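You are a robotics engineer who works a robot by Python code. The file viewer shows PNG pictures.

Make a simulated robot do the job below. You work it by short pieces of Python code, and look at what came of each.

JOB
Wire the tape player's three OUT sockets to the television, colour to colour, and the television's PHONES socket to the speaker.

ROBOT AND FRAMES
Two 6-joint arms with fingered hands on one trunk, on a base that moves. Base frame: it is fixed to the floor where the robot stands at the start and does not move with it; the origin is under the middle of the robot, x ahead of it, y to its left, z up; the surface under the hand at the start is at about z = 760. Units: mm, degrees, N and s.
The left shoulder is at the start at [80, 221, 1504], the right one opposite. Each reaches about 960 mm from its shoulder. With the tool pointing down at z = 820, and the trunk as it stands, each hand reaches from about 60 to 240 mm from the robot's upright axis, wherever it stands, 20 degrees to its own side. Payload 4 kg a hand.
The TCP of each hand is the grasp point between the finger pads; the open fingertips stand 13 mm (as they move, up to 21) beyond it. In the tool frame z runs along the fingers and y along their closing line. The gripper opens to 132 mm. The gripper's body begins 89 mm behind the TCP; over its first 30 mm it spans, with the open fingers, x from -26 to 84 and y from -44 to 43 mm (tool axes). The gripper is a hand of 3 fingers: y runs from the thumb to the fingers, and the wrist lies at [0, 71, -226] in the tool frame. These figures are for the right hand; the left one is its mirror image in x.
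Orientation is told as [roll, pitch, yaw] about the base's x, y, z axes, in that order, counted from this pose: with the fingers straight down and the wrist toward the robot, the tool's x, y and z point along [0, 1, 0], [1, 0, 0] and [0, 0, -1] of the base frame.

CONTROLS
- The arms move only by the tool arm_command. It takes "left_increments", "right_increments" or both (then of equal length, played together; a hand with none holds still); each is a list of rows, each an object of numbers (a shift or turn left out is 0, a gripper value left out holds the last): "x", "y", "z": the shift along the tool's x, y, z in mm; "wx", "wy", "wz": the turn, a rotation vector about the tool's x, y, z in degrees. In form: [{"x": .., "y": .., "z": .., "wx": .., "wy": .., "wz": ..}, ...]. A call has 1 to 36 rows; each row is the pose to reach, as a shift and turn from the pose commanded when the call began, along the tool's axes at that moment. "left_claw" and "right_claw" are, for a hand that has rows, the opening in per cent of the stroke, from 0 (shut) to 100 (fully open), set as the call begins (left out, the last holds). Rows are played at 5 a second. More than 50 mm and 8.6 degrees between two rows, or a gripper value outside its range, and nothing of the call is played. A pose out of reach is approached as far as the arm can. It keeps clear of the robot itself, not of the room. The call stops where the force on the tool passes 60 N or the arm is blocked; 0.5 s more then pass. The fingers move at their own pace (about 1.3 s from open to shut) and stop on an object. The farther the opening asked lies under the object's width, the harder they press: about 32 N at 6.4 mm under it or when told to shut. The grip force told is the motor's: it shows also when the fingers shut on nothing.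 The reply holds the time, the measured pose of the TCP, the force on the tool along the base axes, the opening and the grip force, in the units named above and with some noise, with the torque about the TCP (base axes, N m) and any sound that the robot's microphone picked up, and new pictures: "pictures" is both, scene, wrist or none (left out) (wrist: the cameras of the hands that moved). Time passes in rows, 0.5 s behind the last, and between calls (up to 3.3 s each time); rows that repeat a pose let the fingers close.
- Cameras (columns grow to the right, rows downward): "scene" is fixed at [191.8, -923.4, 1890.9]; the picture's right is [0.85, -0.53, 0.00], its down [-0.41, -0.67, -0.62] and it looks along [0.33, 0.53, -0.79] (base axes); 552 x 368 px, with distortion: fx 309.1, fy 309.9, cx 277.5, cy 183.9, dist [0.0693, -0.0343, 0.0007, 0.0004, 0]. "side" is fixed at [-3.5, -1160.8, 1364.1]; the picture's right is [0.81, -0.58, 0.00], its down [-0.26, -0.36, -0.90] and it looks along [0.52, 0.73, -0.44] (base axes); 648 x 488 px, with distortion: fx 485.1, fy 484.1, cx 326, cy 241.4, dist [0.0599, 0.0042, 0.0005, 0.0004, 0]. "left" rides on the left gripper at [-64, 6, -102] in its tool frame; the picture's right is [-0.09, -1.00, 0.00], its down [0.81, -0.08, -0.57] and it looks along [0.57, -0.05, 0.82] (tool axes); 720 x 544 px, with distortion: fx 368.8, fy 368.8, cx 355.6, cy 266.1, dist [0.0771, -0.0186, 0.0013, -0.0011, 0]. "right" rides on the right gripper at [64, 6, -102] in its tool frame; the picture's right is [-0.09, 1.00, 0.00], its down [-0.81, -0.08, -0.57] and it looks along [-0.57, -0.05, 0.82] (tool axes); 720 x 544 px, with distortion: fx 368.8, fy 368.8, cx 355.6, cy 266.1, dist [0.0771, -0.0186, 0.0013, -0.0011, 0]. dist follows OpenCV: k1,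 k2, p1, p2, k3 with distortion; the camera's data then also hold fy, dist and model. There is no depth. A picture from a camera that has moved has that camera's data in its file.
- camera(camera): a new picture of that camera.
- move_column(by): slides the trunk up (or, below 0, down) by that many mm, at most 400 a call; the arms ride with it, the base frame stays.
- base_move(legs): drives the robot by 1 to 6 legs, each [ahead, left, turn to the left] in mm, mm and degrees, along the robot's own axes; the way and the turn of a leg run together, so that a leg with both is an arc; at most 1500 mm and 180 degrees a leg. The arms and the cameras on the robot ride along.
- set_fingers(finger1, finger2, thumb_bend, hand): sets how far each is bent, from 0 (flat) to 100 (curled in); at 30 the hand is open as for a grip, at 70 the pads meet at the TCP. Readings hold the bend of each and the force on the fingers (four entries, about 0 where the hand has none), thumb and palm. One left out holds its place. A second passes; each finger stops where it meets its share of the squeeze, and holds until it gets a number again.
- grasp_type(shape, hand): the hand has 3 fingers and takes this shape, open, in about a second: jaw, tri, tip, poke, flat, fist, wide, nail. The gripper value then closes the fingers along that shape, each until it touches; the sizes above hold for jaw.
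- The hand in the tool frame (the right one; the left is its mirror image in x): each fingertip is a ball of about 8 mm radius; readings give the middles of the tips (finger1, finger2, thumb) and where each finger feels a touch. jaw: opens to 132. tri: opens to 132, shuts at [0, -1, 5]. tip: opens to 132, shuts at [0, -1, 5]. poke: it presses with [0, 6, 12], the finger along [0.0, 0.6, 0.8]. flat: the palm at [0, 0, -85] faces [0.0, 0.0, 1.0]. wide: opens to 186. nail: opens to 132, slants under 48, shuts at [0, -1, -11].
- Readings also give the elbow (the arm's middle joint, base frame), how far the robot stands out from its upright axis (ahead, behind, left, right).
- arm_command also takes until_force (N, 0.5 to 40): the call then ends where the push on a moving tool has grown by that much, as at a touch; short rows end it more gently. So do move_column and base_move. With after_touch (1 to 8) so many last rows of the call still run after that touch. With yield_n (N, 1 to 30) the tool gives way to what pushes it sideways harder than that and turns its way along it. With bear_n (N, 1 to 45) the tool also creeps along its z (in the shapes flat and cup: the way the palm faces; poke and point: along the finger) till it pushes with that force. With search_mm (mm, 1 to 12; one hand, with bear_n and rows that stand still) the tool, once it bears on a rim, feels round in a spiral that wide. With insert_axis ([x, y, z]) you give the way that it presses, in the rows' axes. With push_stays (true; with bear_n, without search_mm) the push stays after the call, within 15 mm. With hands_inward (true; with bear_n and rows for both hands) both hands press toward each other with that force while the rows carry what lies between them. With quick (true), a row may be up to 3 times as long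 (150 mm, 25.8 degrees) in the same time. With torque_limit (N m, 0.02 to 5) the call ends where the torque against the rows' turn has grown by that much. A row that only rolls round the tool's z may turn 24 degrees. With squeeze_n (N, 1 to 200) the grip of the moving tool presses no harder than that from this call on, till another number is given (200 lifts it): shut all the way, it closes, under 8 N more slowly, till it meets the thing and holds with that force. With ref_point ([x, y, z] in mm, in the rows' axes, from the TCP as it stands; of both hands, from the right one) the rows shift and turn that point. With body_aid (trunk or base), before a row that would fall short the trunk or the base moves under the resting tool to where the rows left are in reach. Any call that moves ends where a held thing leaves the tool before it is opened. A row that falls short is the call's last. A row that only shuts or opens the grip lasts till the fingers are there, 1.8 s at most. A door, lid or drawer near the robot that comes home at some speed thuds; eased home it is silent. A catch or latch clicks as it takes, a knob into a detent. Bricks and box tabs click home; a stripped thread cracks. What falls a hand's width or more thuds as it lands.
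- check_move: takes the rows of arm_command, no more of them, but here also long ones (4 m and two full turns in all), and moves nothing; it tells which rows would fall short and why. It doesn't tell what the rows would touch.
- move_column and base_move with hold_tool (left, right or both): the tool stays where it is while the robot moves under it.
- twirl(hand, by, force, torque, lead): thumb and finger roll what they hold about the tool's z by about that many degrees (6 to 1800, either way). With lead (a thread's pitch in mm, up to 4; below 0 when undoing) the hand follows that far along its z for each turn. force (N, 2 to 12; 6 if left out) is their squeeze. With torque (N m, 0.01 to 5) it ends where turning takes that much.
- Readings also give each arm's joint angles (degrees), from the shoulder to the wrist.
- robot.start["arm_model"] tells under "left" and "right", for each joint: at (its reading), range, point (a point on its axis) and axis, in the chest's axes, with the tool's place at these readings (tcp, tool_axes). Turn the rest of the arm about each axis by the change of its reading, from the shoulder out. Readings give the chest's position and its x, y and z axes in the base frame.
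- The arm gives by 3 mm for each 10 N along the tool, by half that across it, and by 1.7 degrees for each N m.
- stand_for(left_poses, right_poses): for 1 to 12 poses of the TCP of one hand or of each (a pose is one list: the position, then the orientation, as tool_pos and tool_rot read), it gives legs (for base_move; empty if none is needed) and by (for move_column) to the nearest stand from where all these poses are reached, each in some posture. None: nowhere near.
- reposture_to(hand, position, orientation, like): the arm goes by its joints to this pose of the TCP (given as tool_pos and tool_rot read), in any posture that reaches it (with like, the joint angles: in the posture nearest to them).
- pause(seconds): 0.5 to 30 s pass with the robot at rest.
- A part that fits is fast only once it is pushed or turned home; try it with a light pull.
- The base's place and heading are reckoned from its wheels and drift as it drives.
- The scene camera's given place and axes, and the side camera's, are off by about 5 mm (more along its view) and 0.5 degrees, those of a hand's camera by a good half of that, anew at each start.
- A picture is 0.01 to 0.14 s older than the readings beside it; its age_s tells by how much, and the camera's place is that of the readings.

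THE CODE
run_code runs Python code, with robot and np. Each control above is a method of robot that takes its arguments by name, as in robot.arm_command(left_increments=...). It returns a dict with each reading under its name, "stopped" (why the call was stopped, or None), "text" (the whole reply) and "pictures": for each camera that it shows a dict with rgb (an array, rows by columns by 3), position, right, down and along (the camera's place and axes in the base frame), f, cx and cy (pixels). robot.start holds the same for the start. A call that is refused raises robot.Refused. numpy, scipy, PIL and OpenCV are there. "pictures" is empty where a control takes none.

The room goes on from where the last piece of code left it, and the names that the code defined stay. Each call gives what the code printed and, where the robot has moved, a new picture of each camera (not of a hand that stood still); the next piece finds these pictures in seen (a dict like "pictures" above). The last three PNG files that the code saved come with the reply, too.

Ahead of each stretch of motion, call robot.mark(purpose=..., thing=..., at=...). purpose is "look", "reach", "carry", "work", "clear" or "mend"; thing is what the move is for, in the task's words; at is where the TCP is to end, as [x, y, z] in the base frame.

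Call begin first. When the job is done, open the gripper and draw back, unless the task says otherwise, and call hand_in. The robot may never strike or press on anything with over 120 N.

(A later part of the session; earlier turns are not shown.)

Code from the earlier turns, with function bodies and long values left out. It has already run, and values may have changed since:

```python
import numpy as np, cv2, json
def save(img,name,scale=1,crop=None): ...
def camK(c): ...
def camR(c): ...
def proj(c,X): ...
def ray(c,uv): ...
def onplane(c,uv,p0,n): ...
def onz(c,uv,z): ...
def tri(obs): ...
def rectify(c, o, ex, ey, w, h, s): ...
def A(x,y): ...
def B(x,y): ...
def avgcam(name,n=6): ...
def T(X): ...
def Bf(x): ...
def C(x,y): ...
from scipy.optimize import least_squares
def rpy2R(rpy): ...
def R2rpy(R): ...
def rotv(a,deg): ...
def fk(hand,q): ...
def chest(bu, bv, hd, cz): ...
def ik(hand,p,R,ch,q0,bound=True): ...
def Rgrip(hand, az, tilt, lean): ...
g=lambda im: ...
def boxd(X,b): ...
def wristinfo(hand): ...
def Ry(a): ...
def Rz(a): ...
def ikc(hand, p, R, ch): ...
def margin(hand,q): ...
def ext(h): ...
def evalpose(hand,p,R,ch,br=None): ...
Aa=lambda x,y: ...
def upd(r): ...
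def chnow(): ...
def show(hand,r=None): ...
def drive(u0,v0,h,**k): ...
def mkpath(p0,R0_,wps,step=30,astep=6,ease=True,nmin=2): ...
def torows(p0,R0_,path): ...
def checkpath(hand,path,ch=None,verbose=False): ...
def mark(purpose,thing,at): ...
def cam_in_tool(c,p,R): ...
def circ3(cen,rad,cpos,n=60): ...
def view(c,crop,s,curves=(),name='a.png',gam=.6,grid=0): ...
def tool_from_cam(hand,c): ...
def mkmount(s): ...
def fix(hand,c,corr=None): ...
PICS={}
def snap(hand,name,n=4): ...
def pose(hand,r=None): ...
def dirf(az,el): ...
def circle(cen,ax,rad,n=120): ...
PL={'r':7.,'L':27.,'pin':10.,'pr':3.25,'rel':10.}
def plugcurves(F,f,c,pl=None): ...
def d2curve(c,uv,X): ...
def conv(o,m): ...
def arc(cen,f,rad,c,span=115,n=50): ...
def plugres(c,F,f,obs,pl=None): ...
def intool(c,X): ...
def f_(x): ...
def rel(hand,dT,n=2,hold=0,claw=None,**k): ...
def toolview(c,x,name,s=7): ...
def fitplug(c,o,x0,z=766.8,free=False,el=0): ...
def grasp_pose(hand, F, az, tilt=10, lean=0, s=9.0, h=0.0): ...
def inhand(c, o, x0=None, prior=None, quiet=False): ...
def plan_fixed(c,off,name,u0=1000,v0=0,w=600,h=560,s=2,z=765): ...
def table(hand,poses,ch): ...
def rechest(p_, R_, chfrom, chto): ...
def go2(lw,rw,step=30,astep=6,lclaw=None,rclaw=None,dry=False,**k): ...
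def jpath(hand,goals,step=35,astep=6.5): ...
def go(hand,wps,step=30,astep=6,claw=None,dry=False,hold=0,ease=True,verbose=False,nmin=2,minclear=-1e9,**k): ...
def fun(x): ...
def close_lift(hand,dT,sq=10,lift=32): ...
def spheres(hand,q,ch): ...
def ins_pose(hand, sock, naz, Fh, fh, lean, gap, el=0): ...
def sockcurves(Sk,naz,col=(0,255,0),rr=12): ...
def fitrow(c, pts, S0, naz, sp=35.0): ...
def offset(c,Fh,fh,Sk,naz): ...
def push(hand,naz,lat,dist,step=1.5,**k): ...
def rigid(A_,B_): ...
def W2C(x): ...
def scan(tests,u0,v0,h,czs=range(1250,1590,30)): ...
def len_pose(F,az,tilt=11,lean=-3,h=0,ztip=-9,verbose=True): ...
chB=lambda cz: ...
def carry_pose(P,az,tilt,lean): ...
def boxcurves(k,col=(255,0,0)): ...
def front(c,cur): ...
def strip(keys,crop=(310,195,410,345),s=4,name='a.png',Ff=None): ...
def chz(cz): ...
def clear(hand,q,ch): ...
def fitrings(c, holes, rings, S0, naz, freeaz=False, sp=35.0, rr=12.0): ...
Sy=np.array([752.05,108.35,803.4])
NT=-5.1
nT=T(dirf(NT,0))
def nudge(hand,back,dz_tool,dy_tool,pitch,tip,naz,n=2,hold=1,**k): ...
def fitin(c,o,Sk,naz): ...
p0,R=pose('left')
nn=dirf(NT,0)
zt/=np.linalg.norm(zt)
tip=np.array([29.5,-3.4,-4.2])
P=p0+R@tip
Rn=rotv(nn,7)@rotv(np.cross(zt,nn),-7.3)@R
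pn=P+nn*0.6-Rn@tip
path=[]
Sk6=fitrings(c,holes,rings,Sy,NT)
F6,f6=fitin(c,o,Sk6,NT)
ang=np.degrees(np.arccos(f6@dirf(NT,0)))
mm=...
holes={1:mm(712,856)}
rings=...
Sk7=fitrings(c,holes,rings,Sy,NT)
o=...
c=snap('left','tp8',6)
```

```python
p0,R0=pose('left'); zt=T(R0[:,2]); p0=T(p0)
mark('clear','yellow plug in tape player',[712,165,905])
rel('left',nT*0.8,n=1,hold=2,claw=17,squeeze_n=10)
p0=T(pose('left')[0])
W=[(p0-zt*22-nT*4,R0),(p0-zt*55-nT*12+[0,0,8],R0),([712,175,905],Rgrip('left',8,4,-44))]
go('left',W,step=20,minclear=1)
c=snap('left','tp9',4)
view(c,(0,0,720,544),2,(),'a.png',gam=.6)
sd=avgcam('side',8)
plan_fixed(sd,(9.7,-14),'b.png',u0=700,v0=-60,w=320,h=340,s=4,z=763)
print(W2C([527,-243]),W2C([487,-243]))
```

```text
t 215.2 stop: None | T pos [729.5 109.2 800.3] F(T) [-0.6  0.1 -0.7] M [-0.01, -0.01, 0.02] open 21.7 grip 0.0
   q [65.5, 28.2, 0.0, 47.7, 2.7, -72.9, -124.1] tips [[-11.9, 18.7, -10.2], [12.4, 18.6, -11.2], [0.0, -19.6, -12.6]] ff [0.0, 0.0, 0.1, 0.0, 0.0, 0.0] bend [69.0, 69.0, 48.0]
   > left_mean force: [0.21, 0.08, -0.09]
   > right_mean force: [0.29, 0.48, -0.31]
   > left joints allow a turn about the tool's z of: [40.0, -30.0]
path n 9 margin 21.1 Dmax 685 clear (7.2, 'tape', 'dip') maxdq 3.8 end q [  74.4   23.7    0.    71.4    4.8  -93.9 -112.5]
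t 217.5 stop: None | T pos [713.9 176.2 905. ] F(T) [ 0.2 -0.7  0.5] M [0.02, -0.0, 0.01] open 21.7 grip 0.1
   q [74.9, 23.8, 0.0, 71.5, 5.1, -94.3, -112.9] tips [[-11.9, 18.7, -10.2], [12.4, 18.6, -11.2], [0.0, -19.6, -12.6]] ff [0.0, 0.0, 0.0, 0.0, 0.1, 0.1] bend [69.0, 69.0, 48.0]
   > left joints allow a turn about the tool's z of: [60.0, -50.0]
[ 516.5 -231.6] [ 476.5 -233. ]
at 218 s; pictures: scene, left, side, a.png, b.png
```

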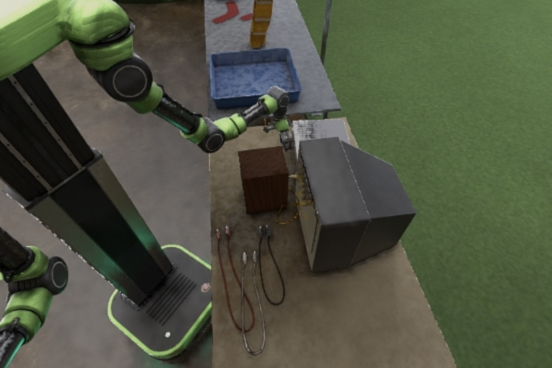

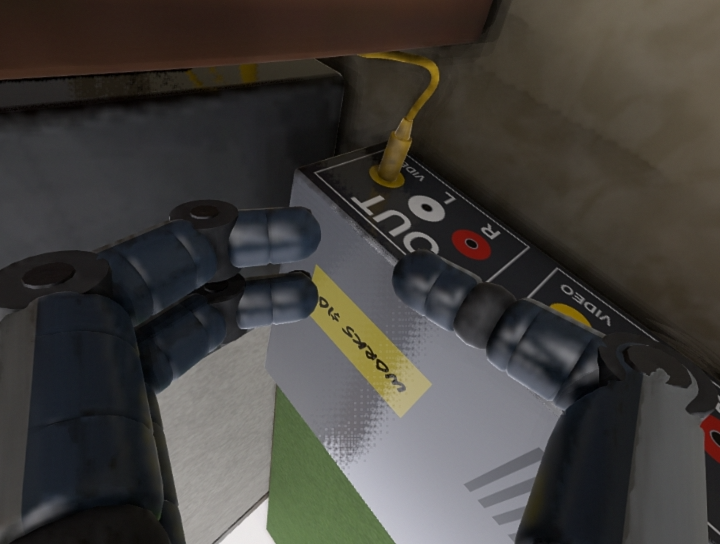

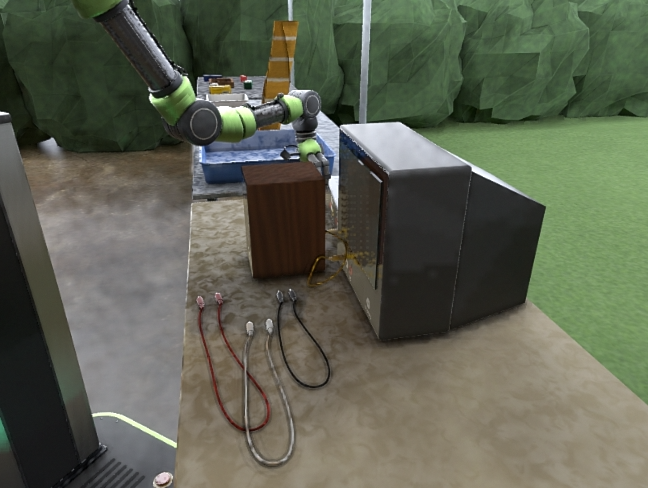

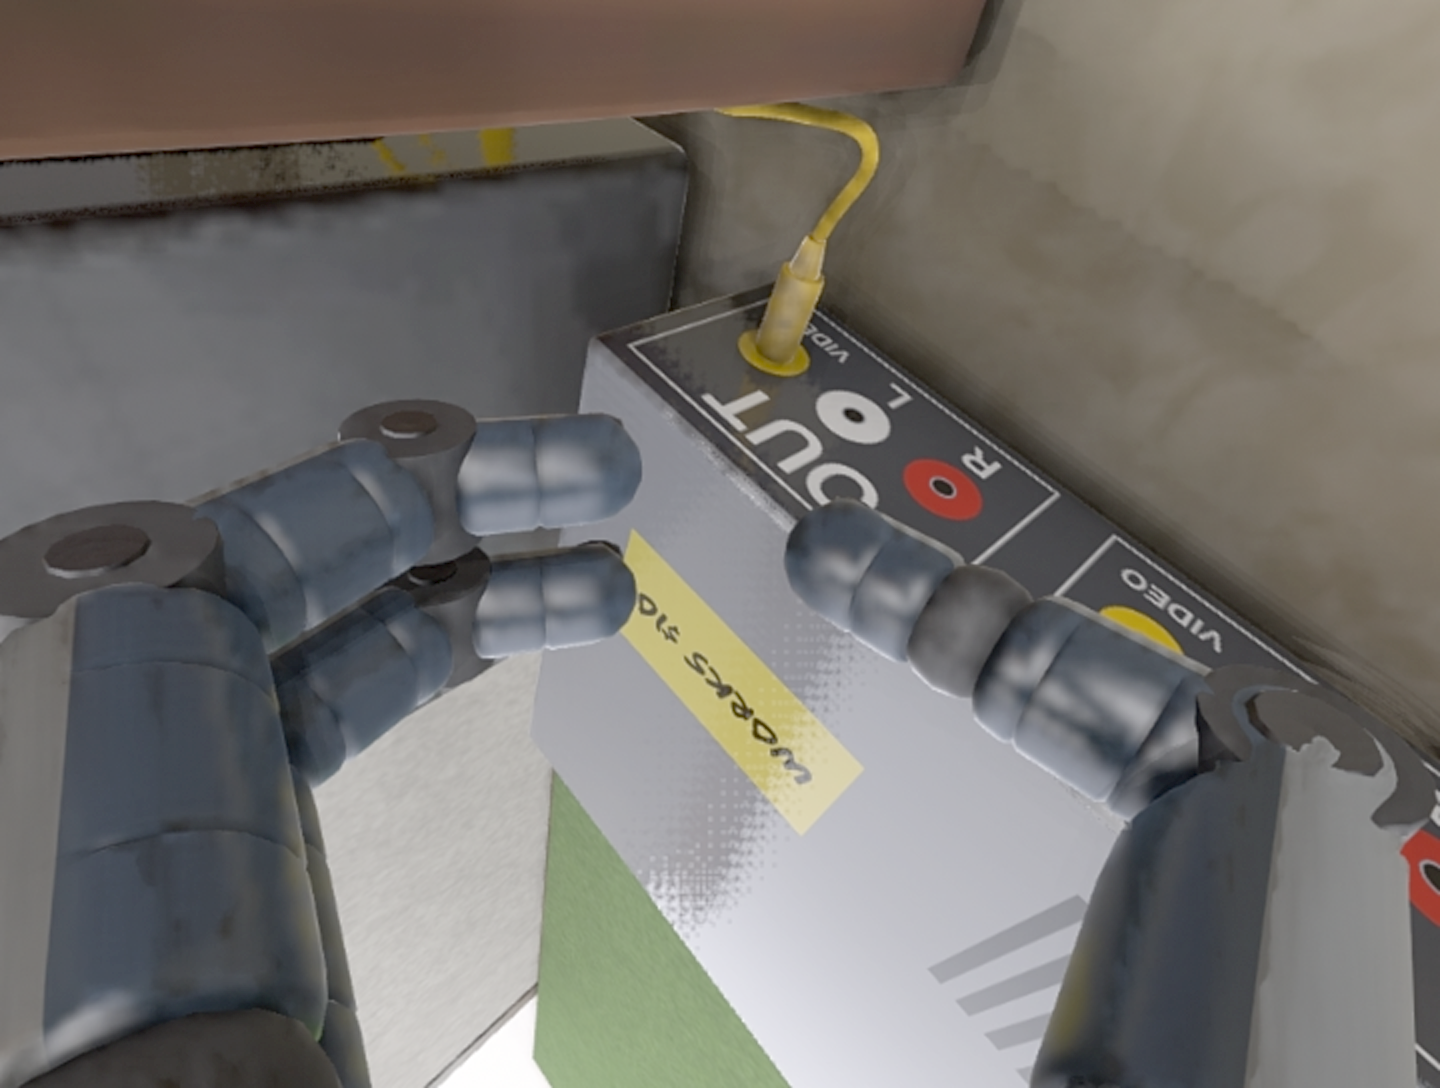

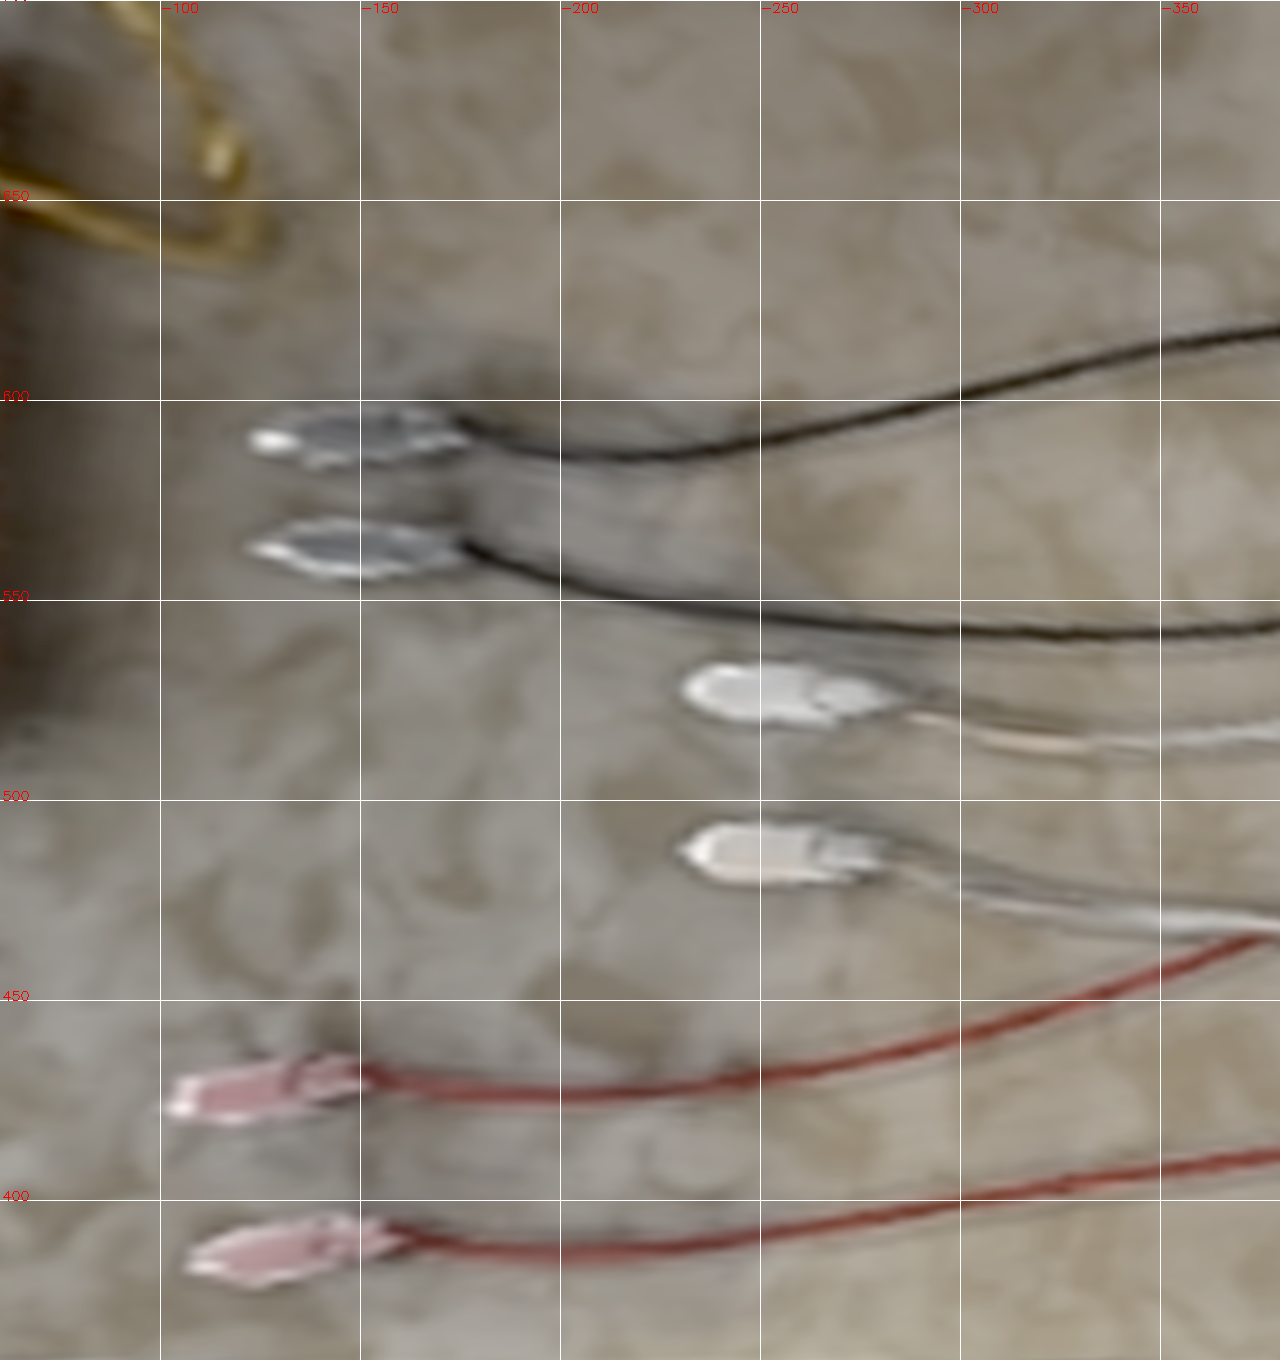

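```python
wf=W2C([526.5,-243]); rk=W2C([531,-302]); print(wf,rk)
Rr=Rgrip('left',90,4,-10)
thumb=np.array([0,-20,-12.])
pr=np.r_[rk,0]-T(Rr@thumb); pr[2]=760.3-T(Rr@np.array([-5,-17,-2.]))[2]
print(pr)
for cz in (1500,1520,1540):
    print(cz); table('left',[('rake0',pr,Rr),('rake1',pr+[30,0,0],Rr),('rakeup',pr+[0,0,40],Rr),('pick',*grasp_pose('left',wf,87,7,-1.5)),('pickup',grasp_pose('left',wf,87,7,-1.5)[0]+[0,0,35],Rgrip('left',87,7,-1.5)),
    ('pick2',*grasp_pose('left',W2C([487,-243]),87,7,-1.5)),('red',*grasp_pose('left',W2C([425,-112]),92,7,-1.5)),('red2',*grasp_pose('left',W2C([385,-118]),92,7,-1.5))],chz(cz))
```

```text
[ 516.  -231.6] [ 522.6 -290.4]
[ 544.4 -289.6  761.6]
1500
   rake0 [ -0.   15.3   0.   54.5  16.8 -95.2  40.3] m 20 D 672 (10.5, 'table', 'thumbdip')
   rake1 [  2.4  20.2   0.   47.1  15.7 -93.4  37.5] m 22 D 688 (10.5, 'table', 'thumbdip')
   rakeup [  -0.    12.2    0.    66.    17.2 -103.2   42.8] m 12 D 643 (50.5, 'table', 'thumbdip')
   pick [   2.7   14.     0.    54.2   17.  -103.7   36.6] m 11 D 673 (7.8, 'table', 'dip')
   pickup [   2.7   11.1    0.    64.7   17.7 -110.9   38.9] m 4 D 646 (42.8, 'table', 'dip')
   pick2 [  -0.9    8.5    0.    61.8   19.2 -104.5   40.5] m 10 D 654 (7.8, 'table', 'dip')
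   red [  11.4  -12.1    0.    84.1   15.1 -108.3   34.2] m 7 D 583 (7.8, 'table', 'dip')
   red2 [   5.3  -16.3    0.    87.7   18.6 -105.9   39.7] m 9 D 570 (7.8, 'table', 'dip')
1520
   rake0 [ -0.   17.6   0.   47.2  16.8 -90.5  38.9] m 25 D 687 (10.5, 'table', 'thumbdip')
   rake1 [  2.4  23.4   0.   38.1  15.7 -87.8  35.9] m 27 D 702 (10.5, 'table', 'thumbdip')
   rakeup [ -0.   13.5   0.   60.6  17.  -99.4  41.6] m 16 D 657 (50.5, 'table', 'thumbdip')
   pick [  2.7  16.5   0.   46.7  16.7 -98.9  35.1] m 16 D 688 (7.8, 'table', 'dip')
   pickup [   2.7   12.6    0.    59.    17.3 -106.9   37.6] m 8 D 661 (42.8, 'table', 'dip')
   pick2 [  -0.9   10.5    0.    55.4   18.9 -100.4   39. ] m 15 D 670 (7.8, 'table', 'dip')
   red [  11.4  -10.7    0.    79.2   14.8 -104.9   33.2] m 10 D 601 (7.8, 'table', 'dip')
   red2 [   5.3  -14.9    0.    82.8   18.4 -102.6   38.6] m 12 D 588 (7.8, 'table', 'dip')
1540
   rake0 [ -0.   21.    0.   37.9  16.8 -84.8  37.2] m 30 D 703 (10.5, 'table', 'thumbdip')
   rake1 [  2.4  29.5   0.   23.2  16.  -79.3  33.5] m 21 D 718 (10.5, 'table', 'thumbdip')
   rakeup [ -0.   15.3   0.   54.5  16.8 -95.2  40.3] m 20 D 672 (50.5, 'table', 'thumbdip')
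   pick [  2.7  20.1   0.   37.   16.5 -93.   33.3] m 22 D 704 (7.8, 'table', 'dip')
   pickup [   2.7   14.6    0.    52.5   16.9 -102.6   36.2] m 12 D 677 (42.8, 'table', 'dip')
   pick2 [ -0.9  13.1   0.   47.8  18.7 -95.6  37.4] m 19 D 686 (7.8, 'table', 'dip')
   red [  11.4   -9.     0.    73.8   14.6 -101.3   32.2] m 14 D 619 (7.8, 'table', 'dip')
   red2 [  5.3 -13.3   0.   77.6  18.1 -99.3  37.5] m 16 D 607 (7.8, 'table', 'dip')
at 218 s; pictures: none, as the robot has not moved
```

```python
mark('reach','black cord beside the white plug',pr)
r=upd(robot.move_column(by=65)); show('left'); print(r['chest position'])
W=[([690,165,1035],Rgrip('left',40,4,-48)),([610,50,1050],Rgrip('left',78,4,-48)),([555,-110,1010],Rgrip('left',90,4,-38)),([545,-235,880],Rgrip('left',90,4,-20)),(pr+[0,0,32],Rr)]
go('left',W,step=36,astep=7,dry=True,verbose=True)
```

```text
t 218.8 stop: None | T pos [714.  176.6 970.4] F(T) [0.3 1.2 0.4] M [-0.03, -0.01, 0.02] open 21.7 grip 0.1
   q [74.9, 23.9, 0.0, 71.5, 5.1, -94.4, -113.0] tips [[-11.9, 18.7, -10.2], [12.4, 18.6, -11.2], [0.0, -19.6, -12.6]] ff [0.0, 0.0, 0.0, 0.0, 0.0, 0.0] bend [69.0, 69.0, 48.0]
[-17.2, -136.2, 1514.2]
0 [712.5 174.9 979.5] [  74.5   22.9    0.    74.1    5.3  -95.8 -109.2] 618 (41.1, 'spk', 'dip')
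1 [710.  173.8 996.9] [  75.2   20.6    0.    80.3    6.   -99.1 -102.7] 597 (48.9, 'spk', 'dip')
2 [ 705.4  171.8 1012.4] [  75.8   18.     0.    86.4    6.6 -102.1  -96.1] 575 (57.9, 'spk', 'dip')
3 [ 699.3  169.1 1024.9] [  76.2   15.3    0.    92.1    7.2 -104.5  -89.4] 552 (66.2, 'spk', 'dip')
4 [ 692.3  166.  1033.4] [  76.5   12.4    0.    97.3    7.7 -106.1  -82.6] 531 (71.9, 'spk', 'dip')
5 [ 683.6  160.3 1038. ] [  76.3    9.     0.   102.5    7.5 -107.   -75.5] 508 (66.5, 'spk', 'thumbdip')
6 [ 671.1  146.  1042. ] [  74.9    4.6    0.   108.8    6.8 -107.9  -67.5] 480 (53.2, 'spk', 'thumbdip')
7 [ 656.   125.3 1045.3] [  72.5   -0.6    0.   115.4    5.9 -108.4  -58.5] 448 (38.4, 'spk', 'thumbdip')
8 [ 639.7  100.5 1047.9] [  68.7   -6.1    0.   121.6    4.6 -108.2  -48.5] 417 (31.4, 'spk', 'thumbknuckle')
9 [ 623.6   74.1 1049.5] [  63.5  -11.5    0.   126.9    2.9 -107.5  -37.1] 389 (31.9, 'spk', 'thumbknuckle')
10 [ 609.2   48.4 1050. ] [  56.9  -15.9    0.   130.8    0.9 -106.6  -24.7] 369 (32.7, 'spk', 'thumbknuckle')
11 [ 595.7   20.1 1047.5] [  49.7  -18.1    0.   132.8   -1.  -108.3  -15.9] 358 (33.0, 'spk', 'thumbknuckle')
12 [ 582.6  -13.  1041.3] [  40.7  -19.7    0.   133.5   -2.5 -109.8   -5.2] 354 (29.5, 'spk', 'thumbknuckle')
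13 [ 570.8  -47.9 1032.2] [  31.   -20.1    0.   132.9   -3.2 -111.3    6.6] 357 (25.9, 'spk', 'thumbknuckle')
14 [ 561.2  -81.6 1021.3] [  22.1  -19.2    0.   130.9   -2.9 -112.8   18. ] 368 (45.6, 'spk', 'thumbdip')
15 [ 554.8 -111.4 1009.4] [  15.1  -17.1    0.   127.8   -1.9 -114.1   27.5] 385 (72.9, 'spk', 'thumbdip')
16 [ 550.9 -137.9  992.8] [  11.1  -14.2    0.   123.4    0.3 -115.7   32.3] 408 (92.0, 'spk', 'dip')
17 [ 548.4 -163.2  969.6] [   8.   -11.3    0.   117.5    2.7 -115.6   36.2] 438 (112.0, 'spk', 'dip')
18 [ 546.8 -187.4  942.2] [   5.6   -8.2    0.   110.5    5.3 -114.4   39.1] 472 (135.8, 'spk', 'dip')
19 [ 545.8 -210.2  913. ] [   3.8   -4.8    0.   102.6    7.8 -112.5   41.2] 508 (134.9, 'tv', 'knuckle')
20 [ 545.1 -231.8  884.3] [   2.4   -1.1    0.    94.1   10.2 -110.2   42.6] 544 (126.0, 'table', 'thumbdip')
21 [ 544.5 -251.9  856.4] [   1.4    2.9    0.    85.    12.6 -107.6   43.2] 580 (100.5, 'table', 'thumbdip')
22 [ 544.2 -270.6  827.1] [   0.6    7.5    0.    74.4   14.7 -104.1   42.9] 617 (73.5, 'table', 'thumbdip')
23 [ 544.3 -283.7  804.4] [   0.2   11.6    0.    64.9   16.3 -100.8   42.1] 646 (52.5, 'table', 'thumbdip')
24 [ 544.4 -289.6  793.6] [  0.   13.8   0.   59.9  16.9 -98.9  41.5] 659 (42.5, 'table', 'thumbdip')
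path n 25 margin -0.7 Dmax 659 clear (25.9, 'spk', 'thumbknuckle') maxdq 12.4 end q [  0.   13.8   0.   59.9  16.9 -98.9  41.5]
at 219 s; pictures: scene, right, left, side
```

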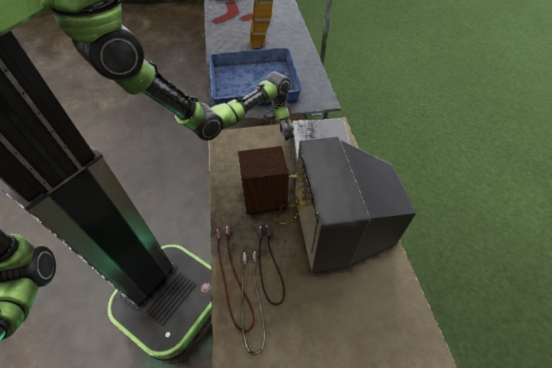

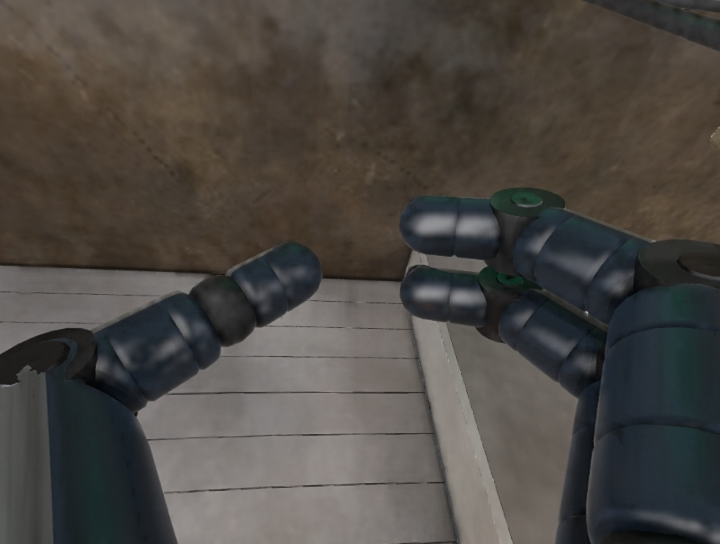

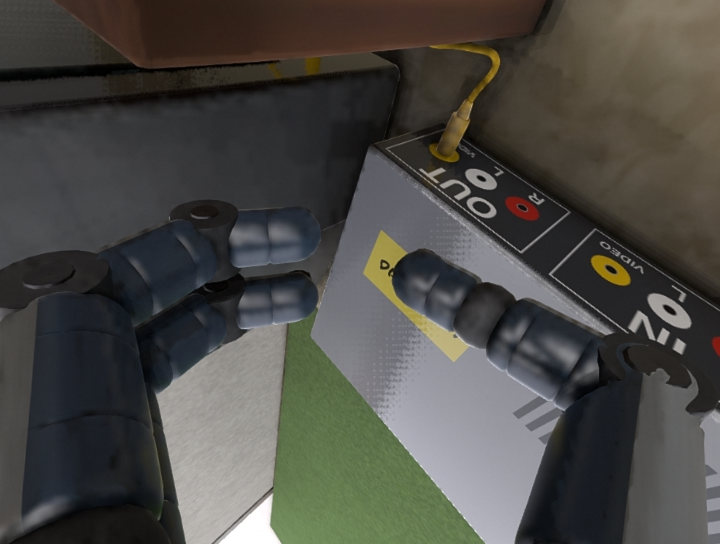

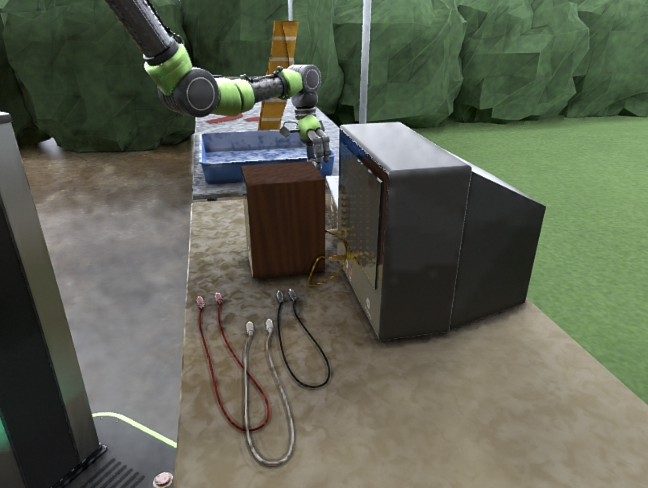

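```python
W=[([692,165,1035],Rgrip('left',40,4,-50)),([640,50,1050],Rgrip('left',78,4,-50)),([590,-110,1008],Rgrip('left',90,4,-45)),([552,-235,880],Rgrip('left',90,4,-25)),(pr+[0,0,32],Rr)]
go('left',W,step=34,astep=7,minclear=15,hold=1)
c=snap('left','wr1')
m=view(c,(180,60,560,400),3,(),'a.png',gam=.6)
plan_fixed(c,(0,0),'b.png',u0=610,v0=-190,w=160,h=170,s=6,z=763)
```

```text
path n 26 margin 6.1 Dmax 659 clear (18.1, 'spk', 'thumbknuckle') maxdq 12.5 end q [  0.   13.8   0.   59.9  16.9 -98.9  41.5]
t 225.2 stop: None | T pos [ 545.7 -285.6  793.7] F(T) [-0.2 -0.6 -0.1] M [0.03, 0.01, -0.01] open 21.7 grip 0.1
   q [0.4, 12.4, 0.0, 61.9, 16.6, -99.3, 41.6] tips [[-11.9, 18.7, -10.2], [12.4, 18.6, -11.2], [0.0, -19.6, -12.6]] ff [0.0, 0.0, 0.1, 0.0, 0.1, 0.0] bend [69.0, 69.0, 48.0]
   > left joints allow a turn about the tool's z of: [220.0, -120.0]
at 225 s; pictures: scene, left, side, a.png, b.png
```

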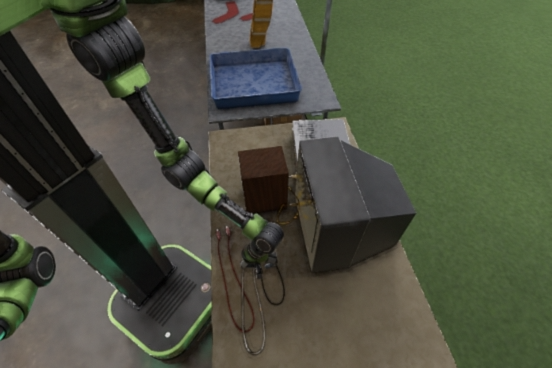

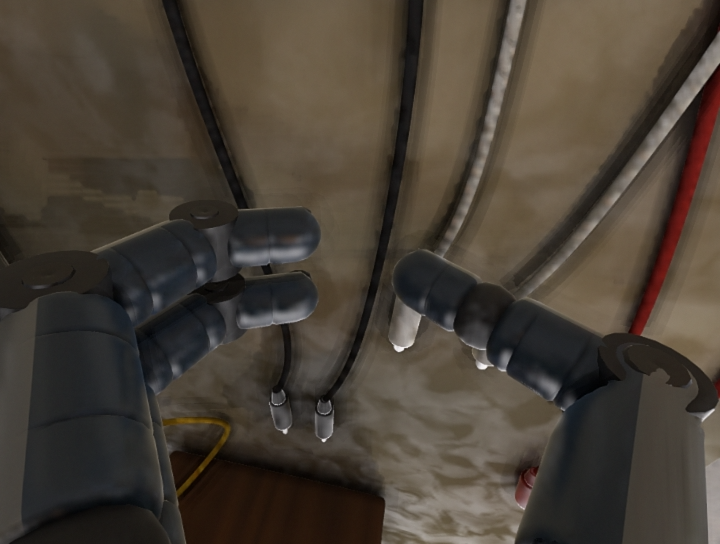

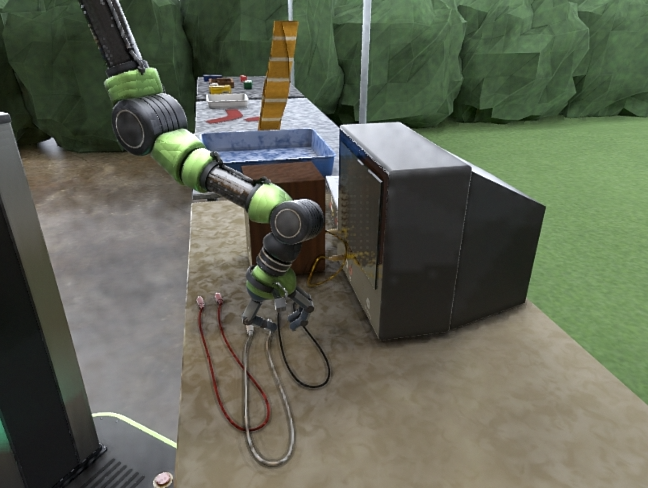

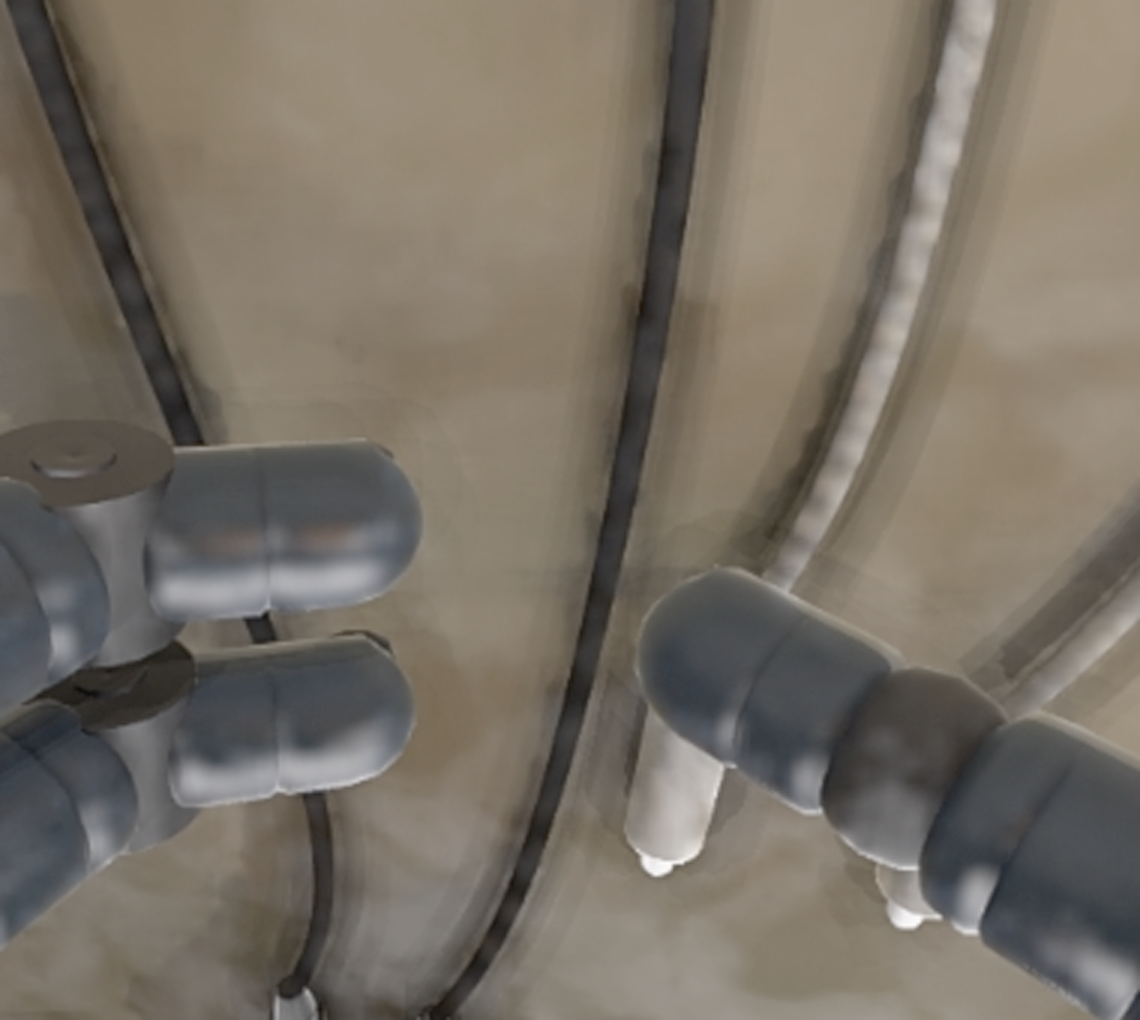

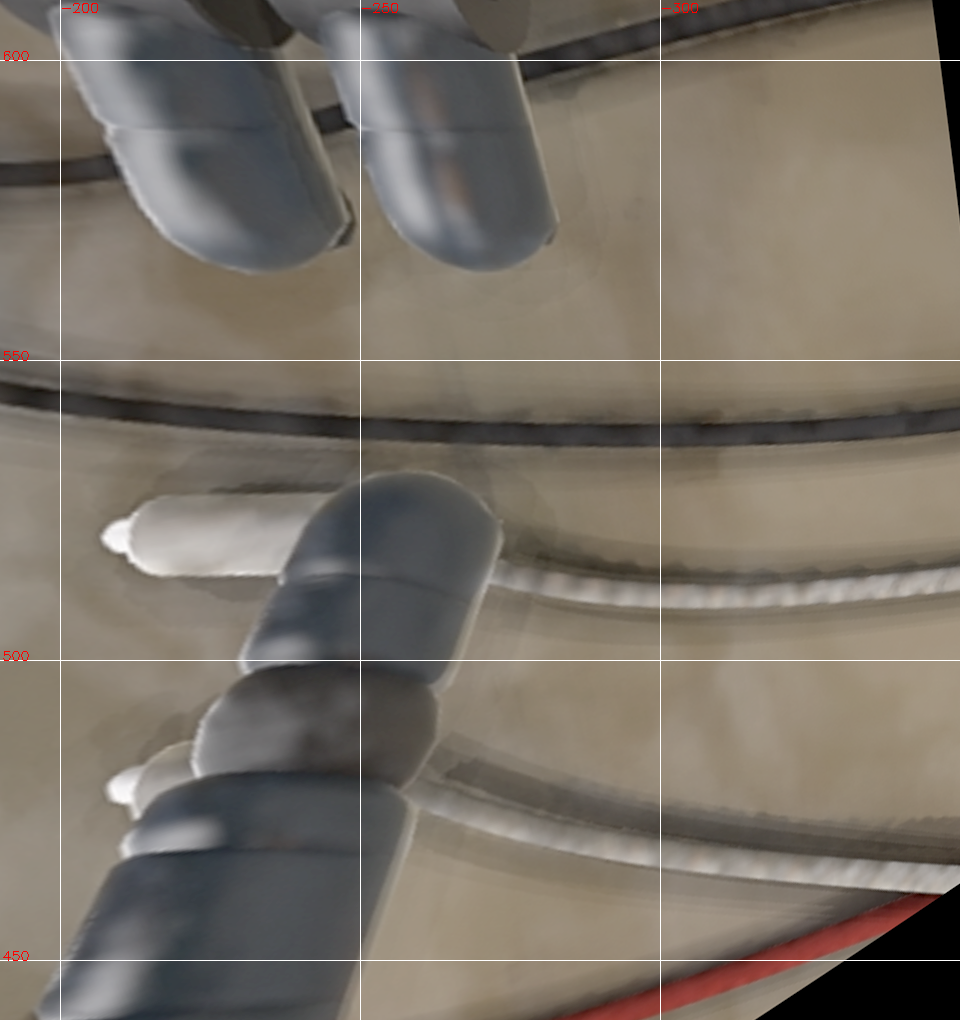

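```python
pr=np.array([525,-282,0])-T(Rr@thumb); pr[2]=760.3-T(Rr@np.array([-5,-17,-2.]))[2]; print(pr)
mark('work','black cord, pushed aside from the white plug',pr+[31,0,0])
go('left',[(pr+[0,0,1.5],Rr)],step=12)
p0=T(pose('left')[0])
go('left',[(p0+[1,0,-1],Rr),(p0+[31,0,-1],Rr)],step=6,ease=False,bear_n=1.5)
F=np.array([520.5,-223,766.8]); pg,Rg=grasp_pose('left',F,87,8,-2,s=9.5)
mark('reach','white plug (TV end)',pg)
p0=T(pose('left')[0])
go('left',[(p0+[-6,2,16],Rr),(pg+[4,-10,30],Rg),(pg+[0,0,28],Rg)],step=18,hold=1)
c=snap('left','w1pre')
m=view(c,(270,120,450,340),5,plugcurves(Bf(F),dirf(90,0),c),'a.png',gam=.9)
plan_fixed(c,(0,0),'b.png',u0=610,v0=-150,w=160,h=170,s=6,z=763)
```

```text
[ 546.8 -281.2  761.6]
path n 5 margin 17.0 Dmax 678 clear (12.0, 'table', 'thumbdip') maxdq 2.4 end q [  1.1  15.4   0.   52.   16.4 -93.1  38.7]
t 226.7 stop: None | T pos [ 545.6 -280.9  762.6] F(T) [0.6 0.1 0.2] M [0.03, -0.01, -0.02] open 21.7 grip 0.0
   q [0.9, 15.0, 0.0, 52.8, 16.2, -93.9, 38.8] tips [[-11.9, 18.7, -10.2], [12.4, 18.6, -11.2], [0.0, -19.6, -12.6]] ff [0.0, 0.0, 0.0, 0.0, 0.1, 0.0] bend [69.0, 69.0, 48.0]
   > left joints allow a turn about the tool's z of: [220.0, -120.0]
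path n 6 margin 22.3 Dmax 694 clear (11.3, 'table', 'thumbdip') maxdq 2.2 end q [  3.2  21.1   0.   43.3  15.4 -90.8  35.9]
t 228.5 stop: None | T pos [ 577.6 -281.3  763.5] F(T) [-0.4  0.7 -0.7] M [-0.0, -0.02, -0.02] open 21.5 grip 0.0
   q [3.5, 19.8, 0.0, 45.7, 15.1, -91.7, 35.7] tips [[-11.9, 18.7, -10.2], [12.4, 18.6, -11.2], [0.2, -21.0, -10.7]] ff [0.0, 0.1, 0.1, 0.1, 0.2, 0.1] bend [69.0, 69.0, 48.0]
   > left joints allow a turn about the tool's z of: [220.0, -120.0]
path n 7 margin 7.8 Dmax 686 clear (21.3, 'table', 'thumbdip') maxdq 4.1 end q [   3.4   12.     0.    59.7   16.  -107.2   37.3]
t 230.3 stop: None | T pos [ 520.7 -240.1  785.8] F(T) [-0.1 -1.   0.2] M [0.02, -0.05, 0.0] open 21.5 grip 0.0
   q [3.9, 11.3, 0.0, 60.7, 15.9, -107.5, 37.0] tips [[-11.9, 18.7, -10.2], [12.4, 18.6, -11.2], [0.2, -21.0, -10.7]] ff [0.0, 0.0, 0.0, 0.1, 0.0, 0.0] bend [69.0, 69.0, 48.0]
   > left joints allow a turn about the tool's z of: [210.0, -130.0]
at 230 s; pictures: scene, left, side, a.png, b.png
```

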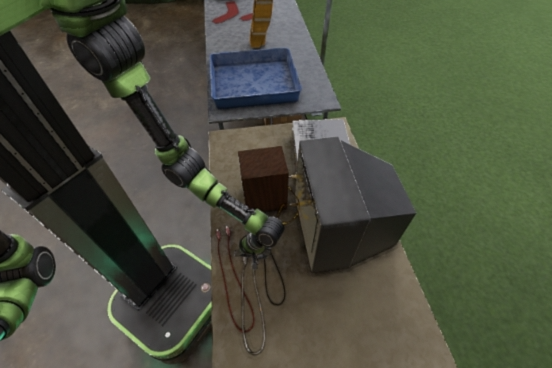

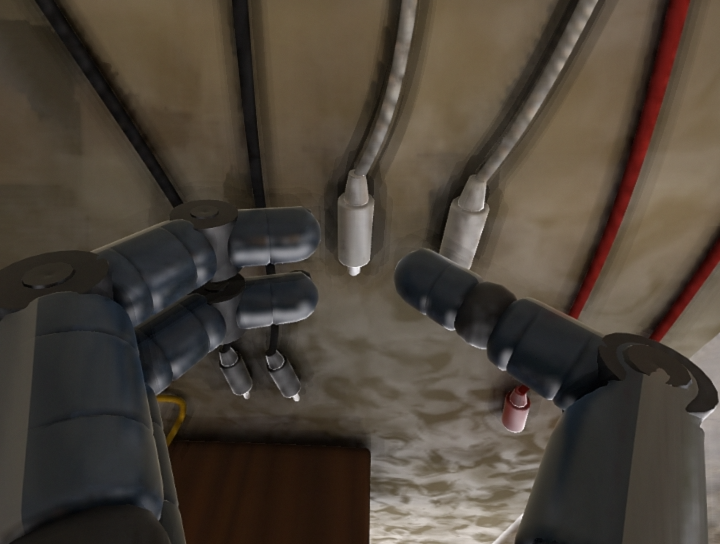

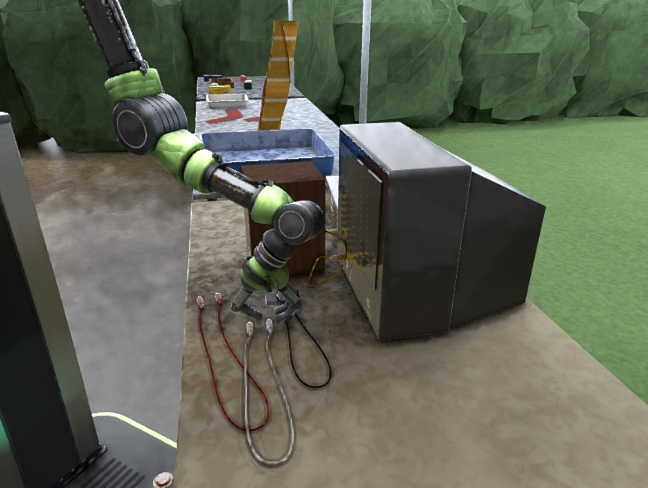

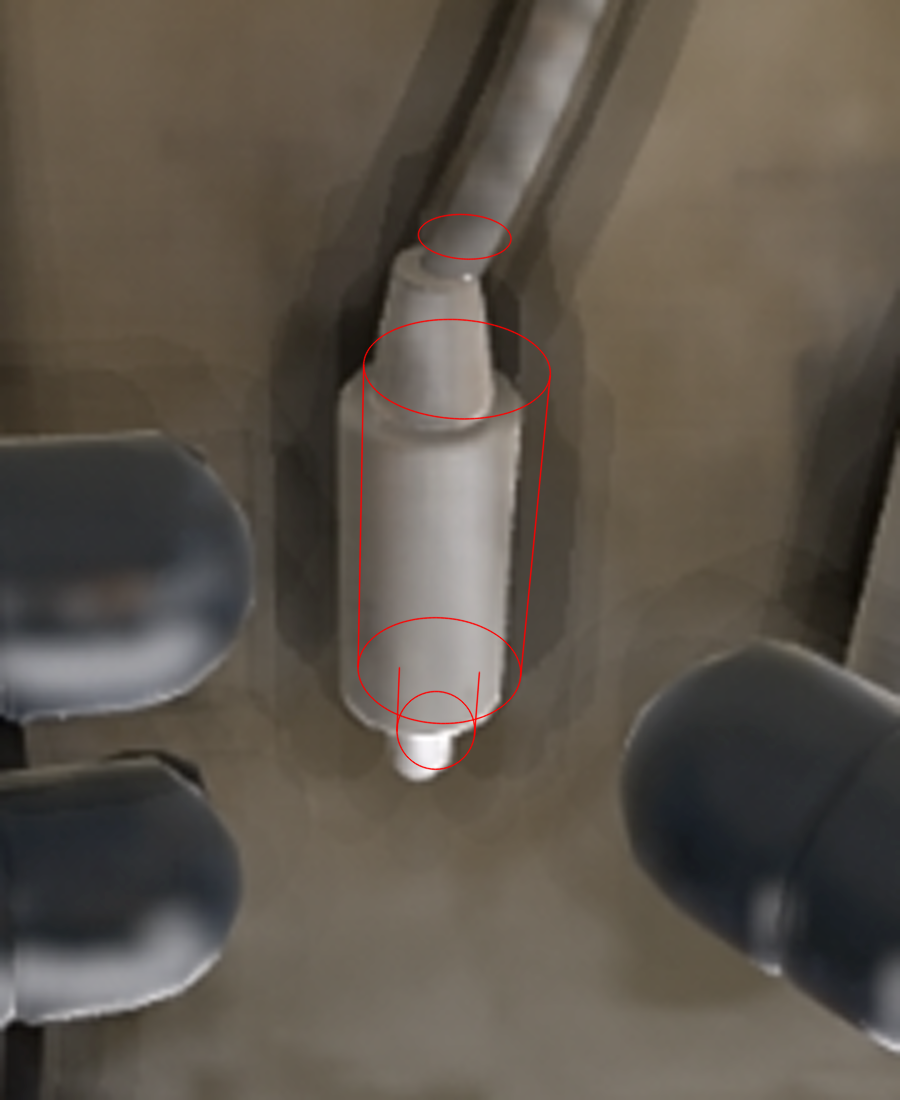

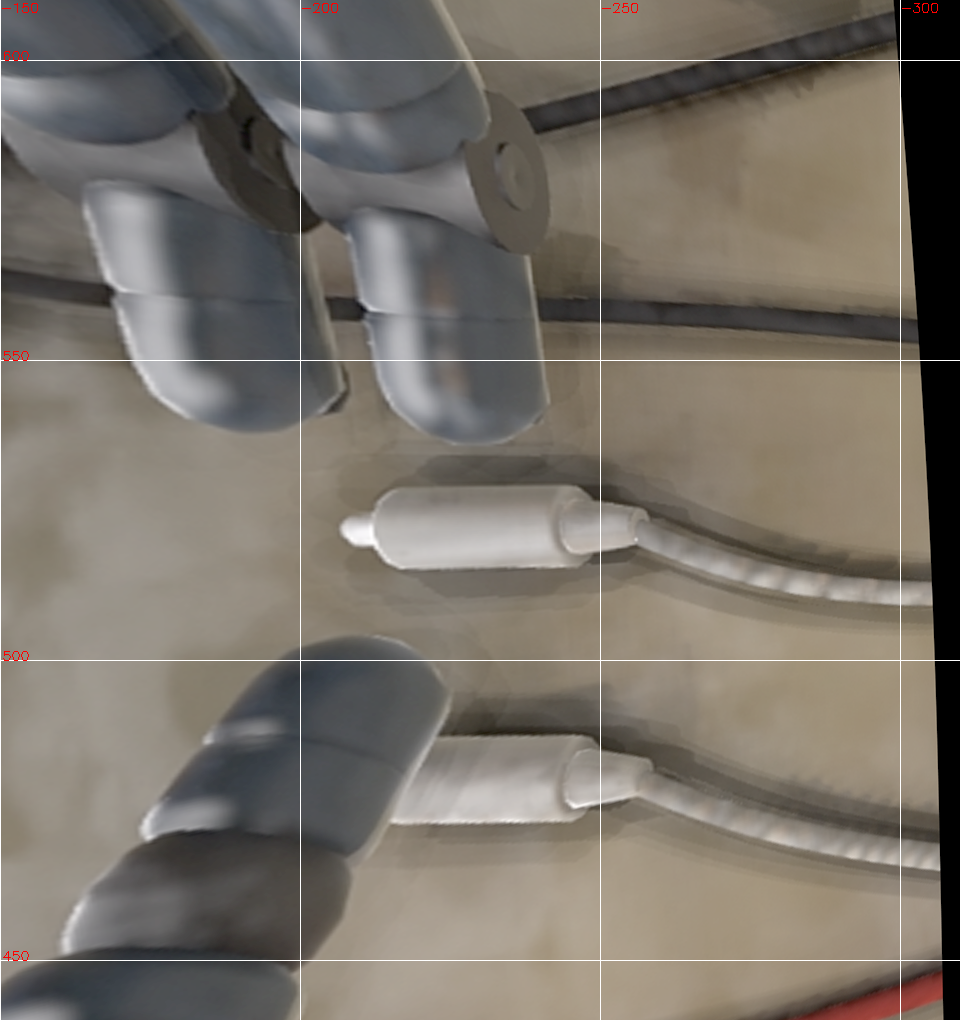

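```python
c=PICS['w1pre']
o={'S':[m(338,420),m(339,550),m(340,680),m(520,430),m(511,560),m(503,680)],'F':[m(352,713),m(385,731),m(455,734),m(490,716)],'B':[m(350,381),m(510,385),m(435,449),m(380,438),m(490,438)],'E':[m(392,268),m(437,290),m(483,275)],'T':[m(420,782),m(398,765),m(443,768)],'PS':[m(393,745),m(452,745)]}
def fitdims(c,o,x0):
    def f(x):
        pl=dict(r=x[3],L=x[4],rel=x[5],pin=x[6],pr=x[7]); return plugres(c,Bf([x[0],x[1],760.3+x[3]]),dirf(x[2],0),o,pl)
    s=least_squares(f,list(x0)+[6.6,28,10,10,3]); print(np.round(s.x,2).tolist(),np.abs(s.fun).max()); return s.x
x=fitdims(c,o,[521,-222,90])
F,az,el=fitplug(c,o,[521,-222,90])
```

```text
[521.77, -221.08, 90.81, 6.49, 27.15, 10.32, 9.84, 2.42] 0.9122008302641249
plug F [ 521.8 -220.7  766.8] az 90.8 el 0.0 maxres 2.32
at 230 s; pictures: none, as the robot has not moved
```

```python
PL.update(r=6.5,L=27.1,rel=10.3,pin=10.,pr=2.45)
F=np.array([521.8,-221.1,766.8]); az=90.8
pg,Rg=grasp_pose('left',F,az-4,10,-2.5,s=9.0); print(pg)
go('left',[(pg+[0,0,14],Rg),(pg+[0,0,3.5],Rg)],step=10,hold=1)
c=snap('left','w1pre2')
print(T(c['tool'][0]))
m=view(c,(270,180,450,340),6,plugcurves(Bf(F),dirf(az,0),c),'a.png',gam=.9)
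```

```text
[ 521.7 -239.9  759.7]
path n 5 margin 8.5 Dmax 680 clear (11.8, 'table', 'dip') maxdq 2.6 end q [   2.8   15.1    0.    50.8   14.3 -101.9   37.1]
t 231.7 stop: None | T pos [ 520.4 -240.2  763.2] F(T) [0.4 0.2 1. ] M [-0.0, -0.02, 0.0] open 21.5 grip 0.0
   q [2.9, 14.1, 0.0, 52.5, 14.3, -102.4, 37.3] tips [[-11.9, 18.7, -10.2], [12.4, 18.6, -11.2], [0.2, -21.0, -10.7]] ff [0.0, 0.1, 0.0, 0.1, 0.1, 0.0] bend [69.0, 69.0, 48.0]
   > left joints allow a turn about the tool's z of: [220.0, -130.0]
[ 520.2 -239.8  763.8]
at 232 s; pictures: scene, left, side, a.png
```

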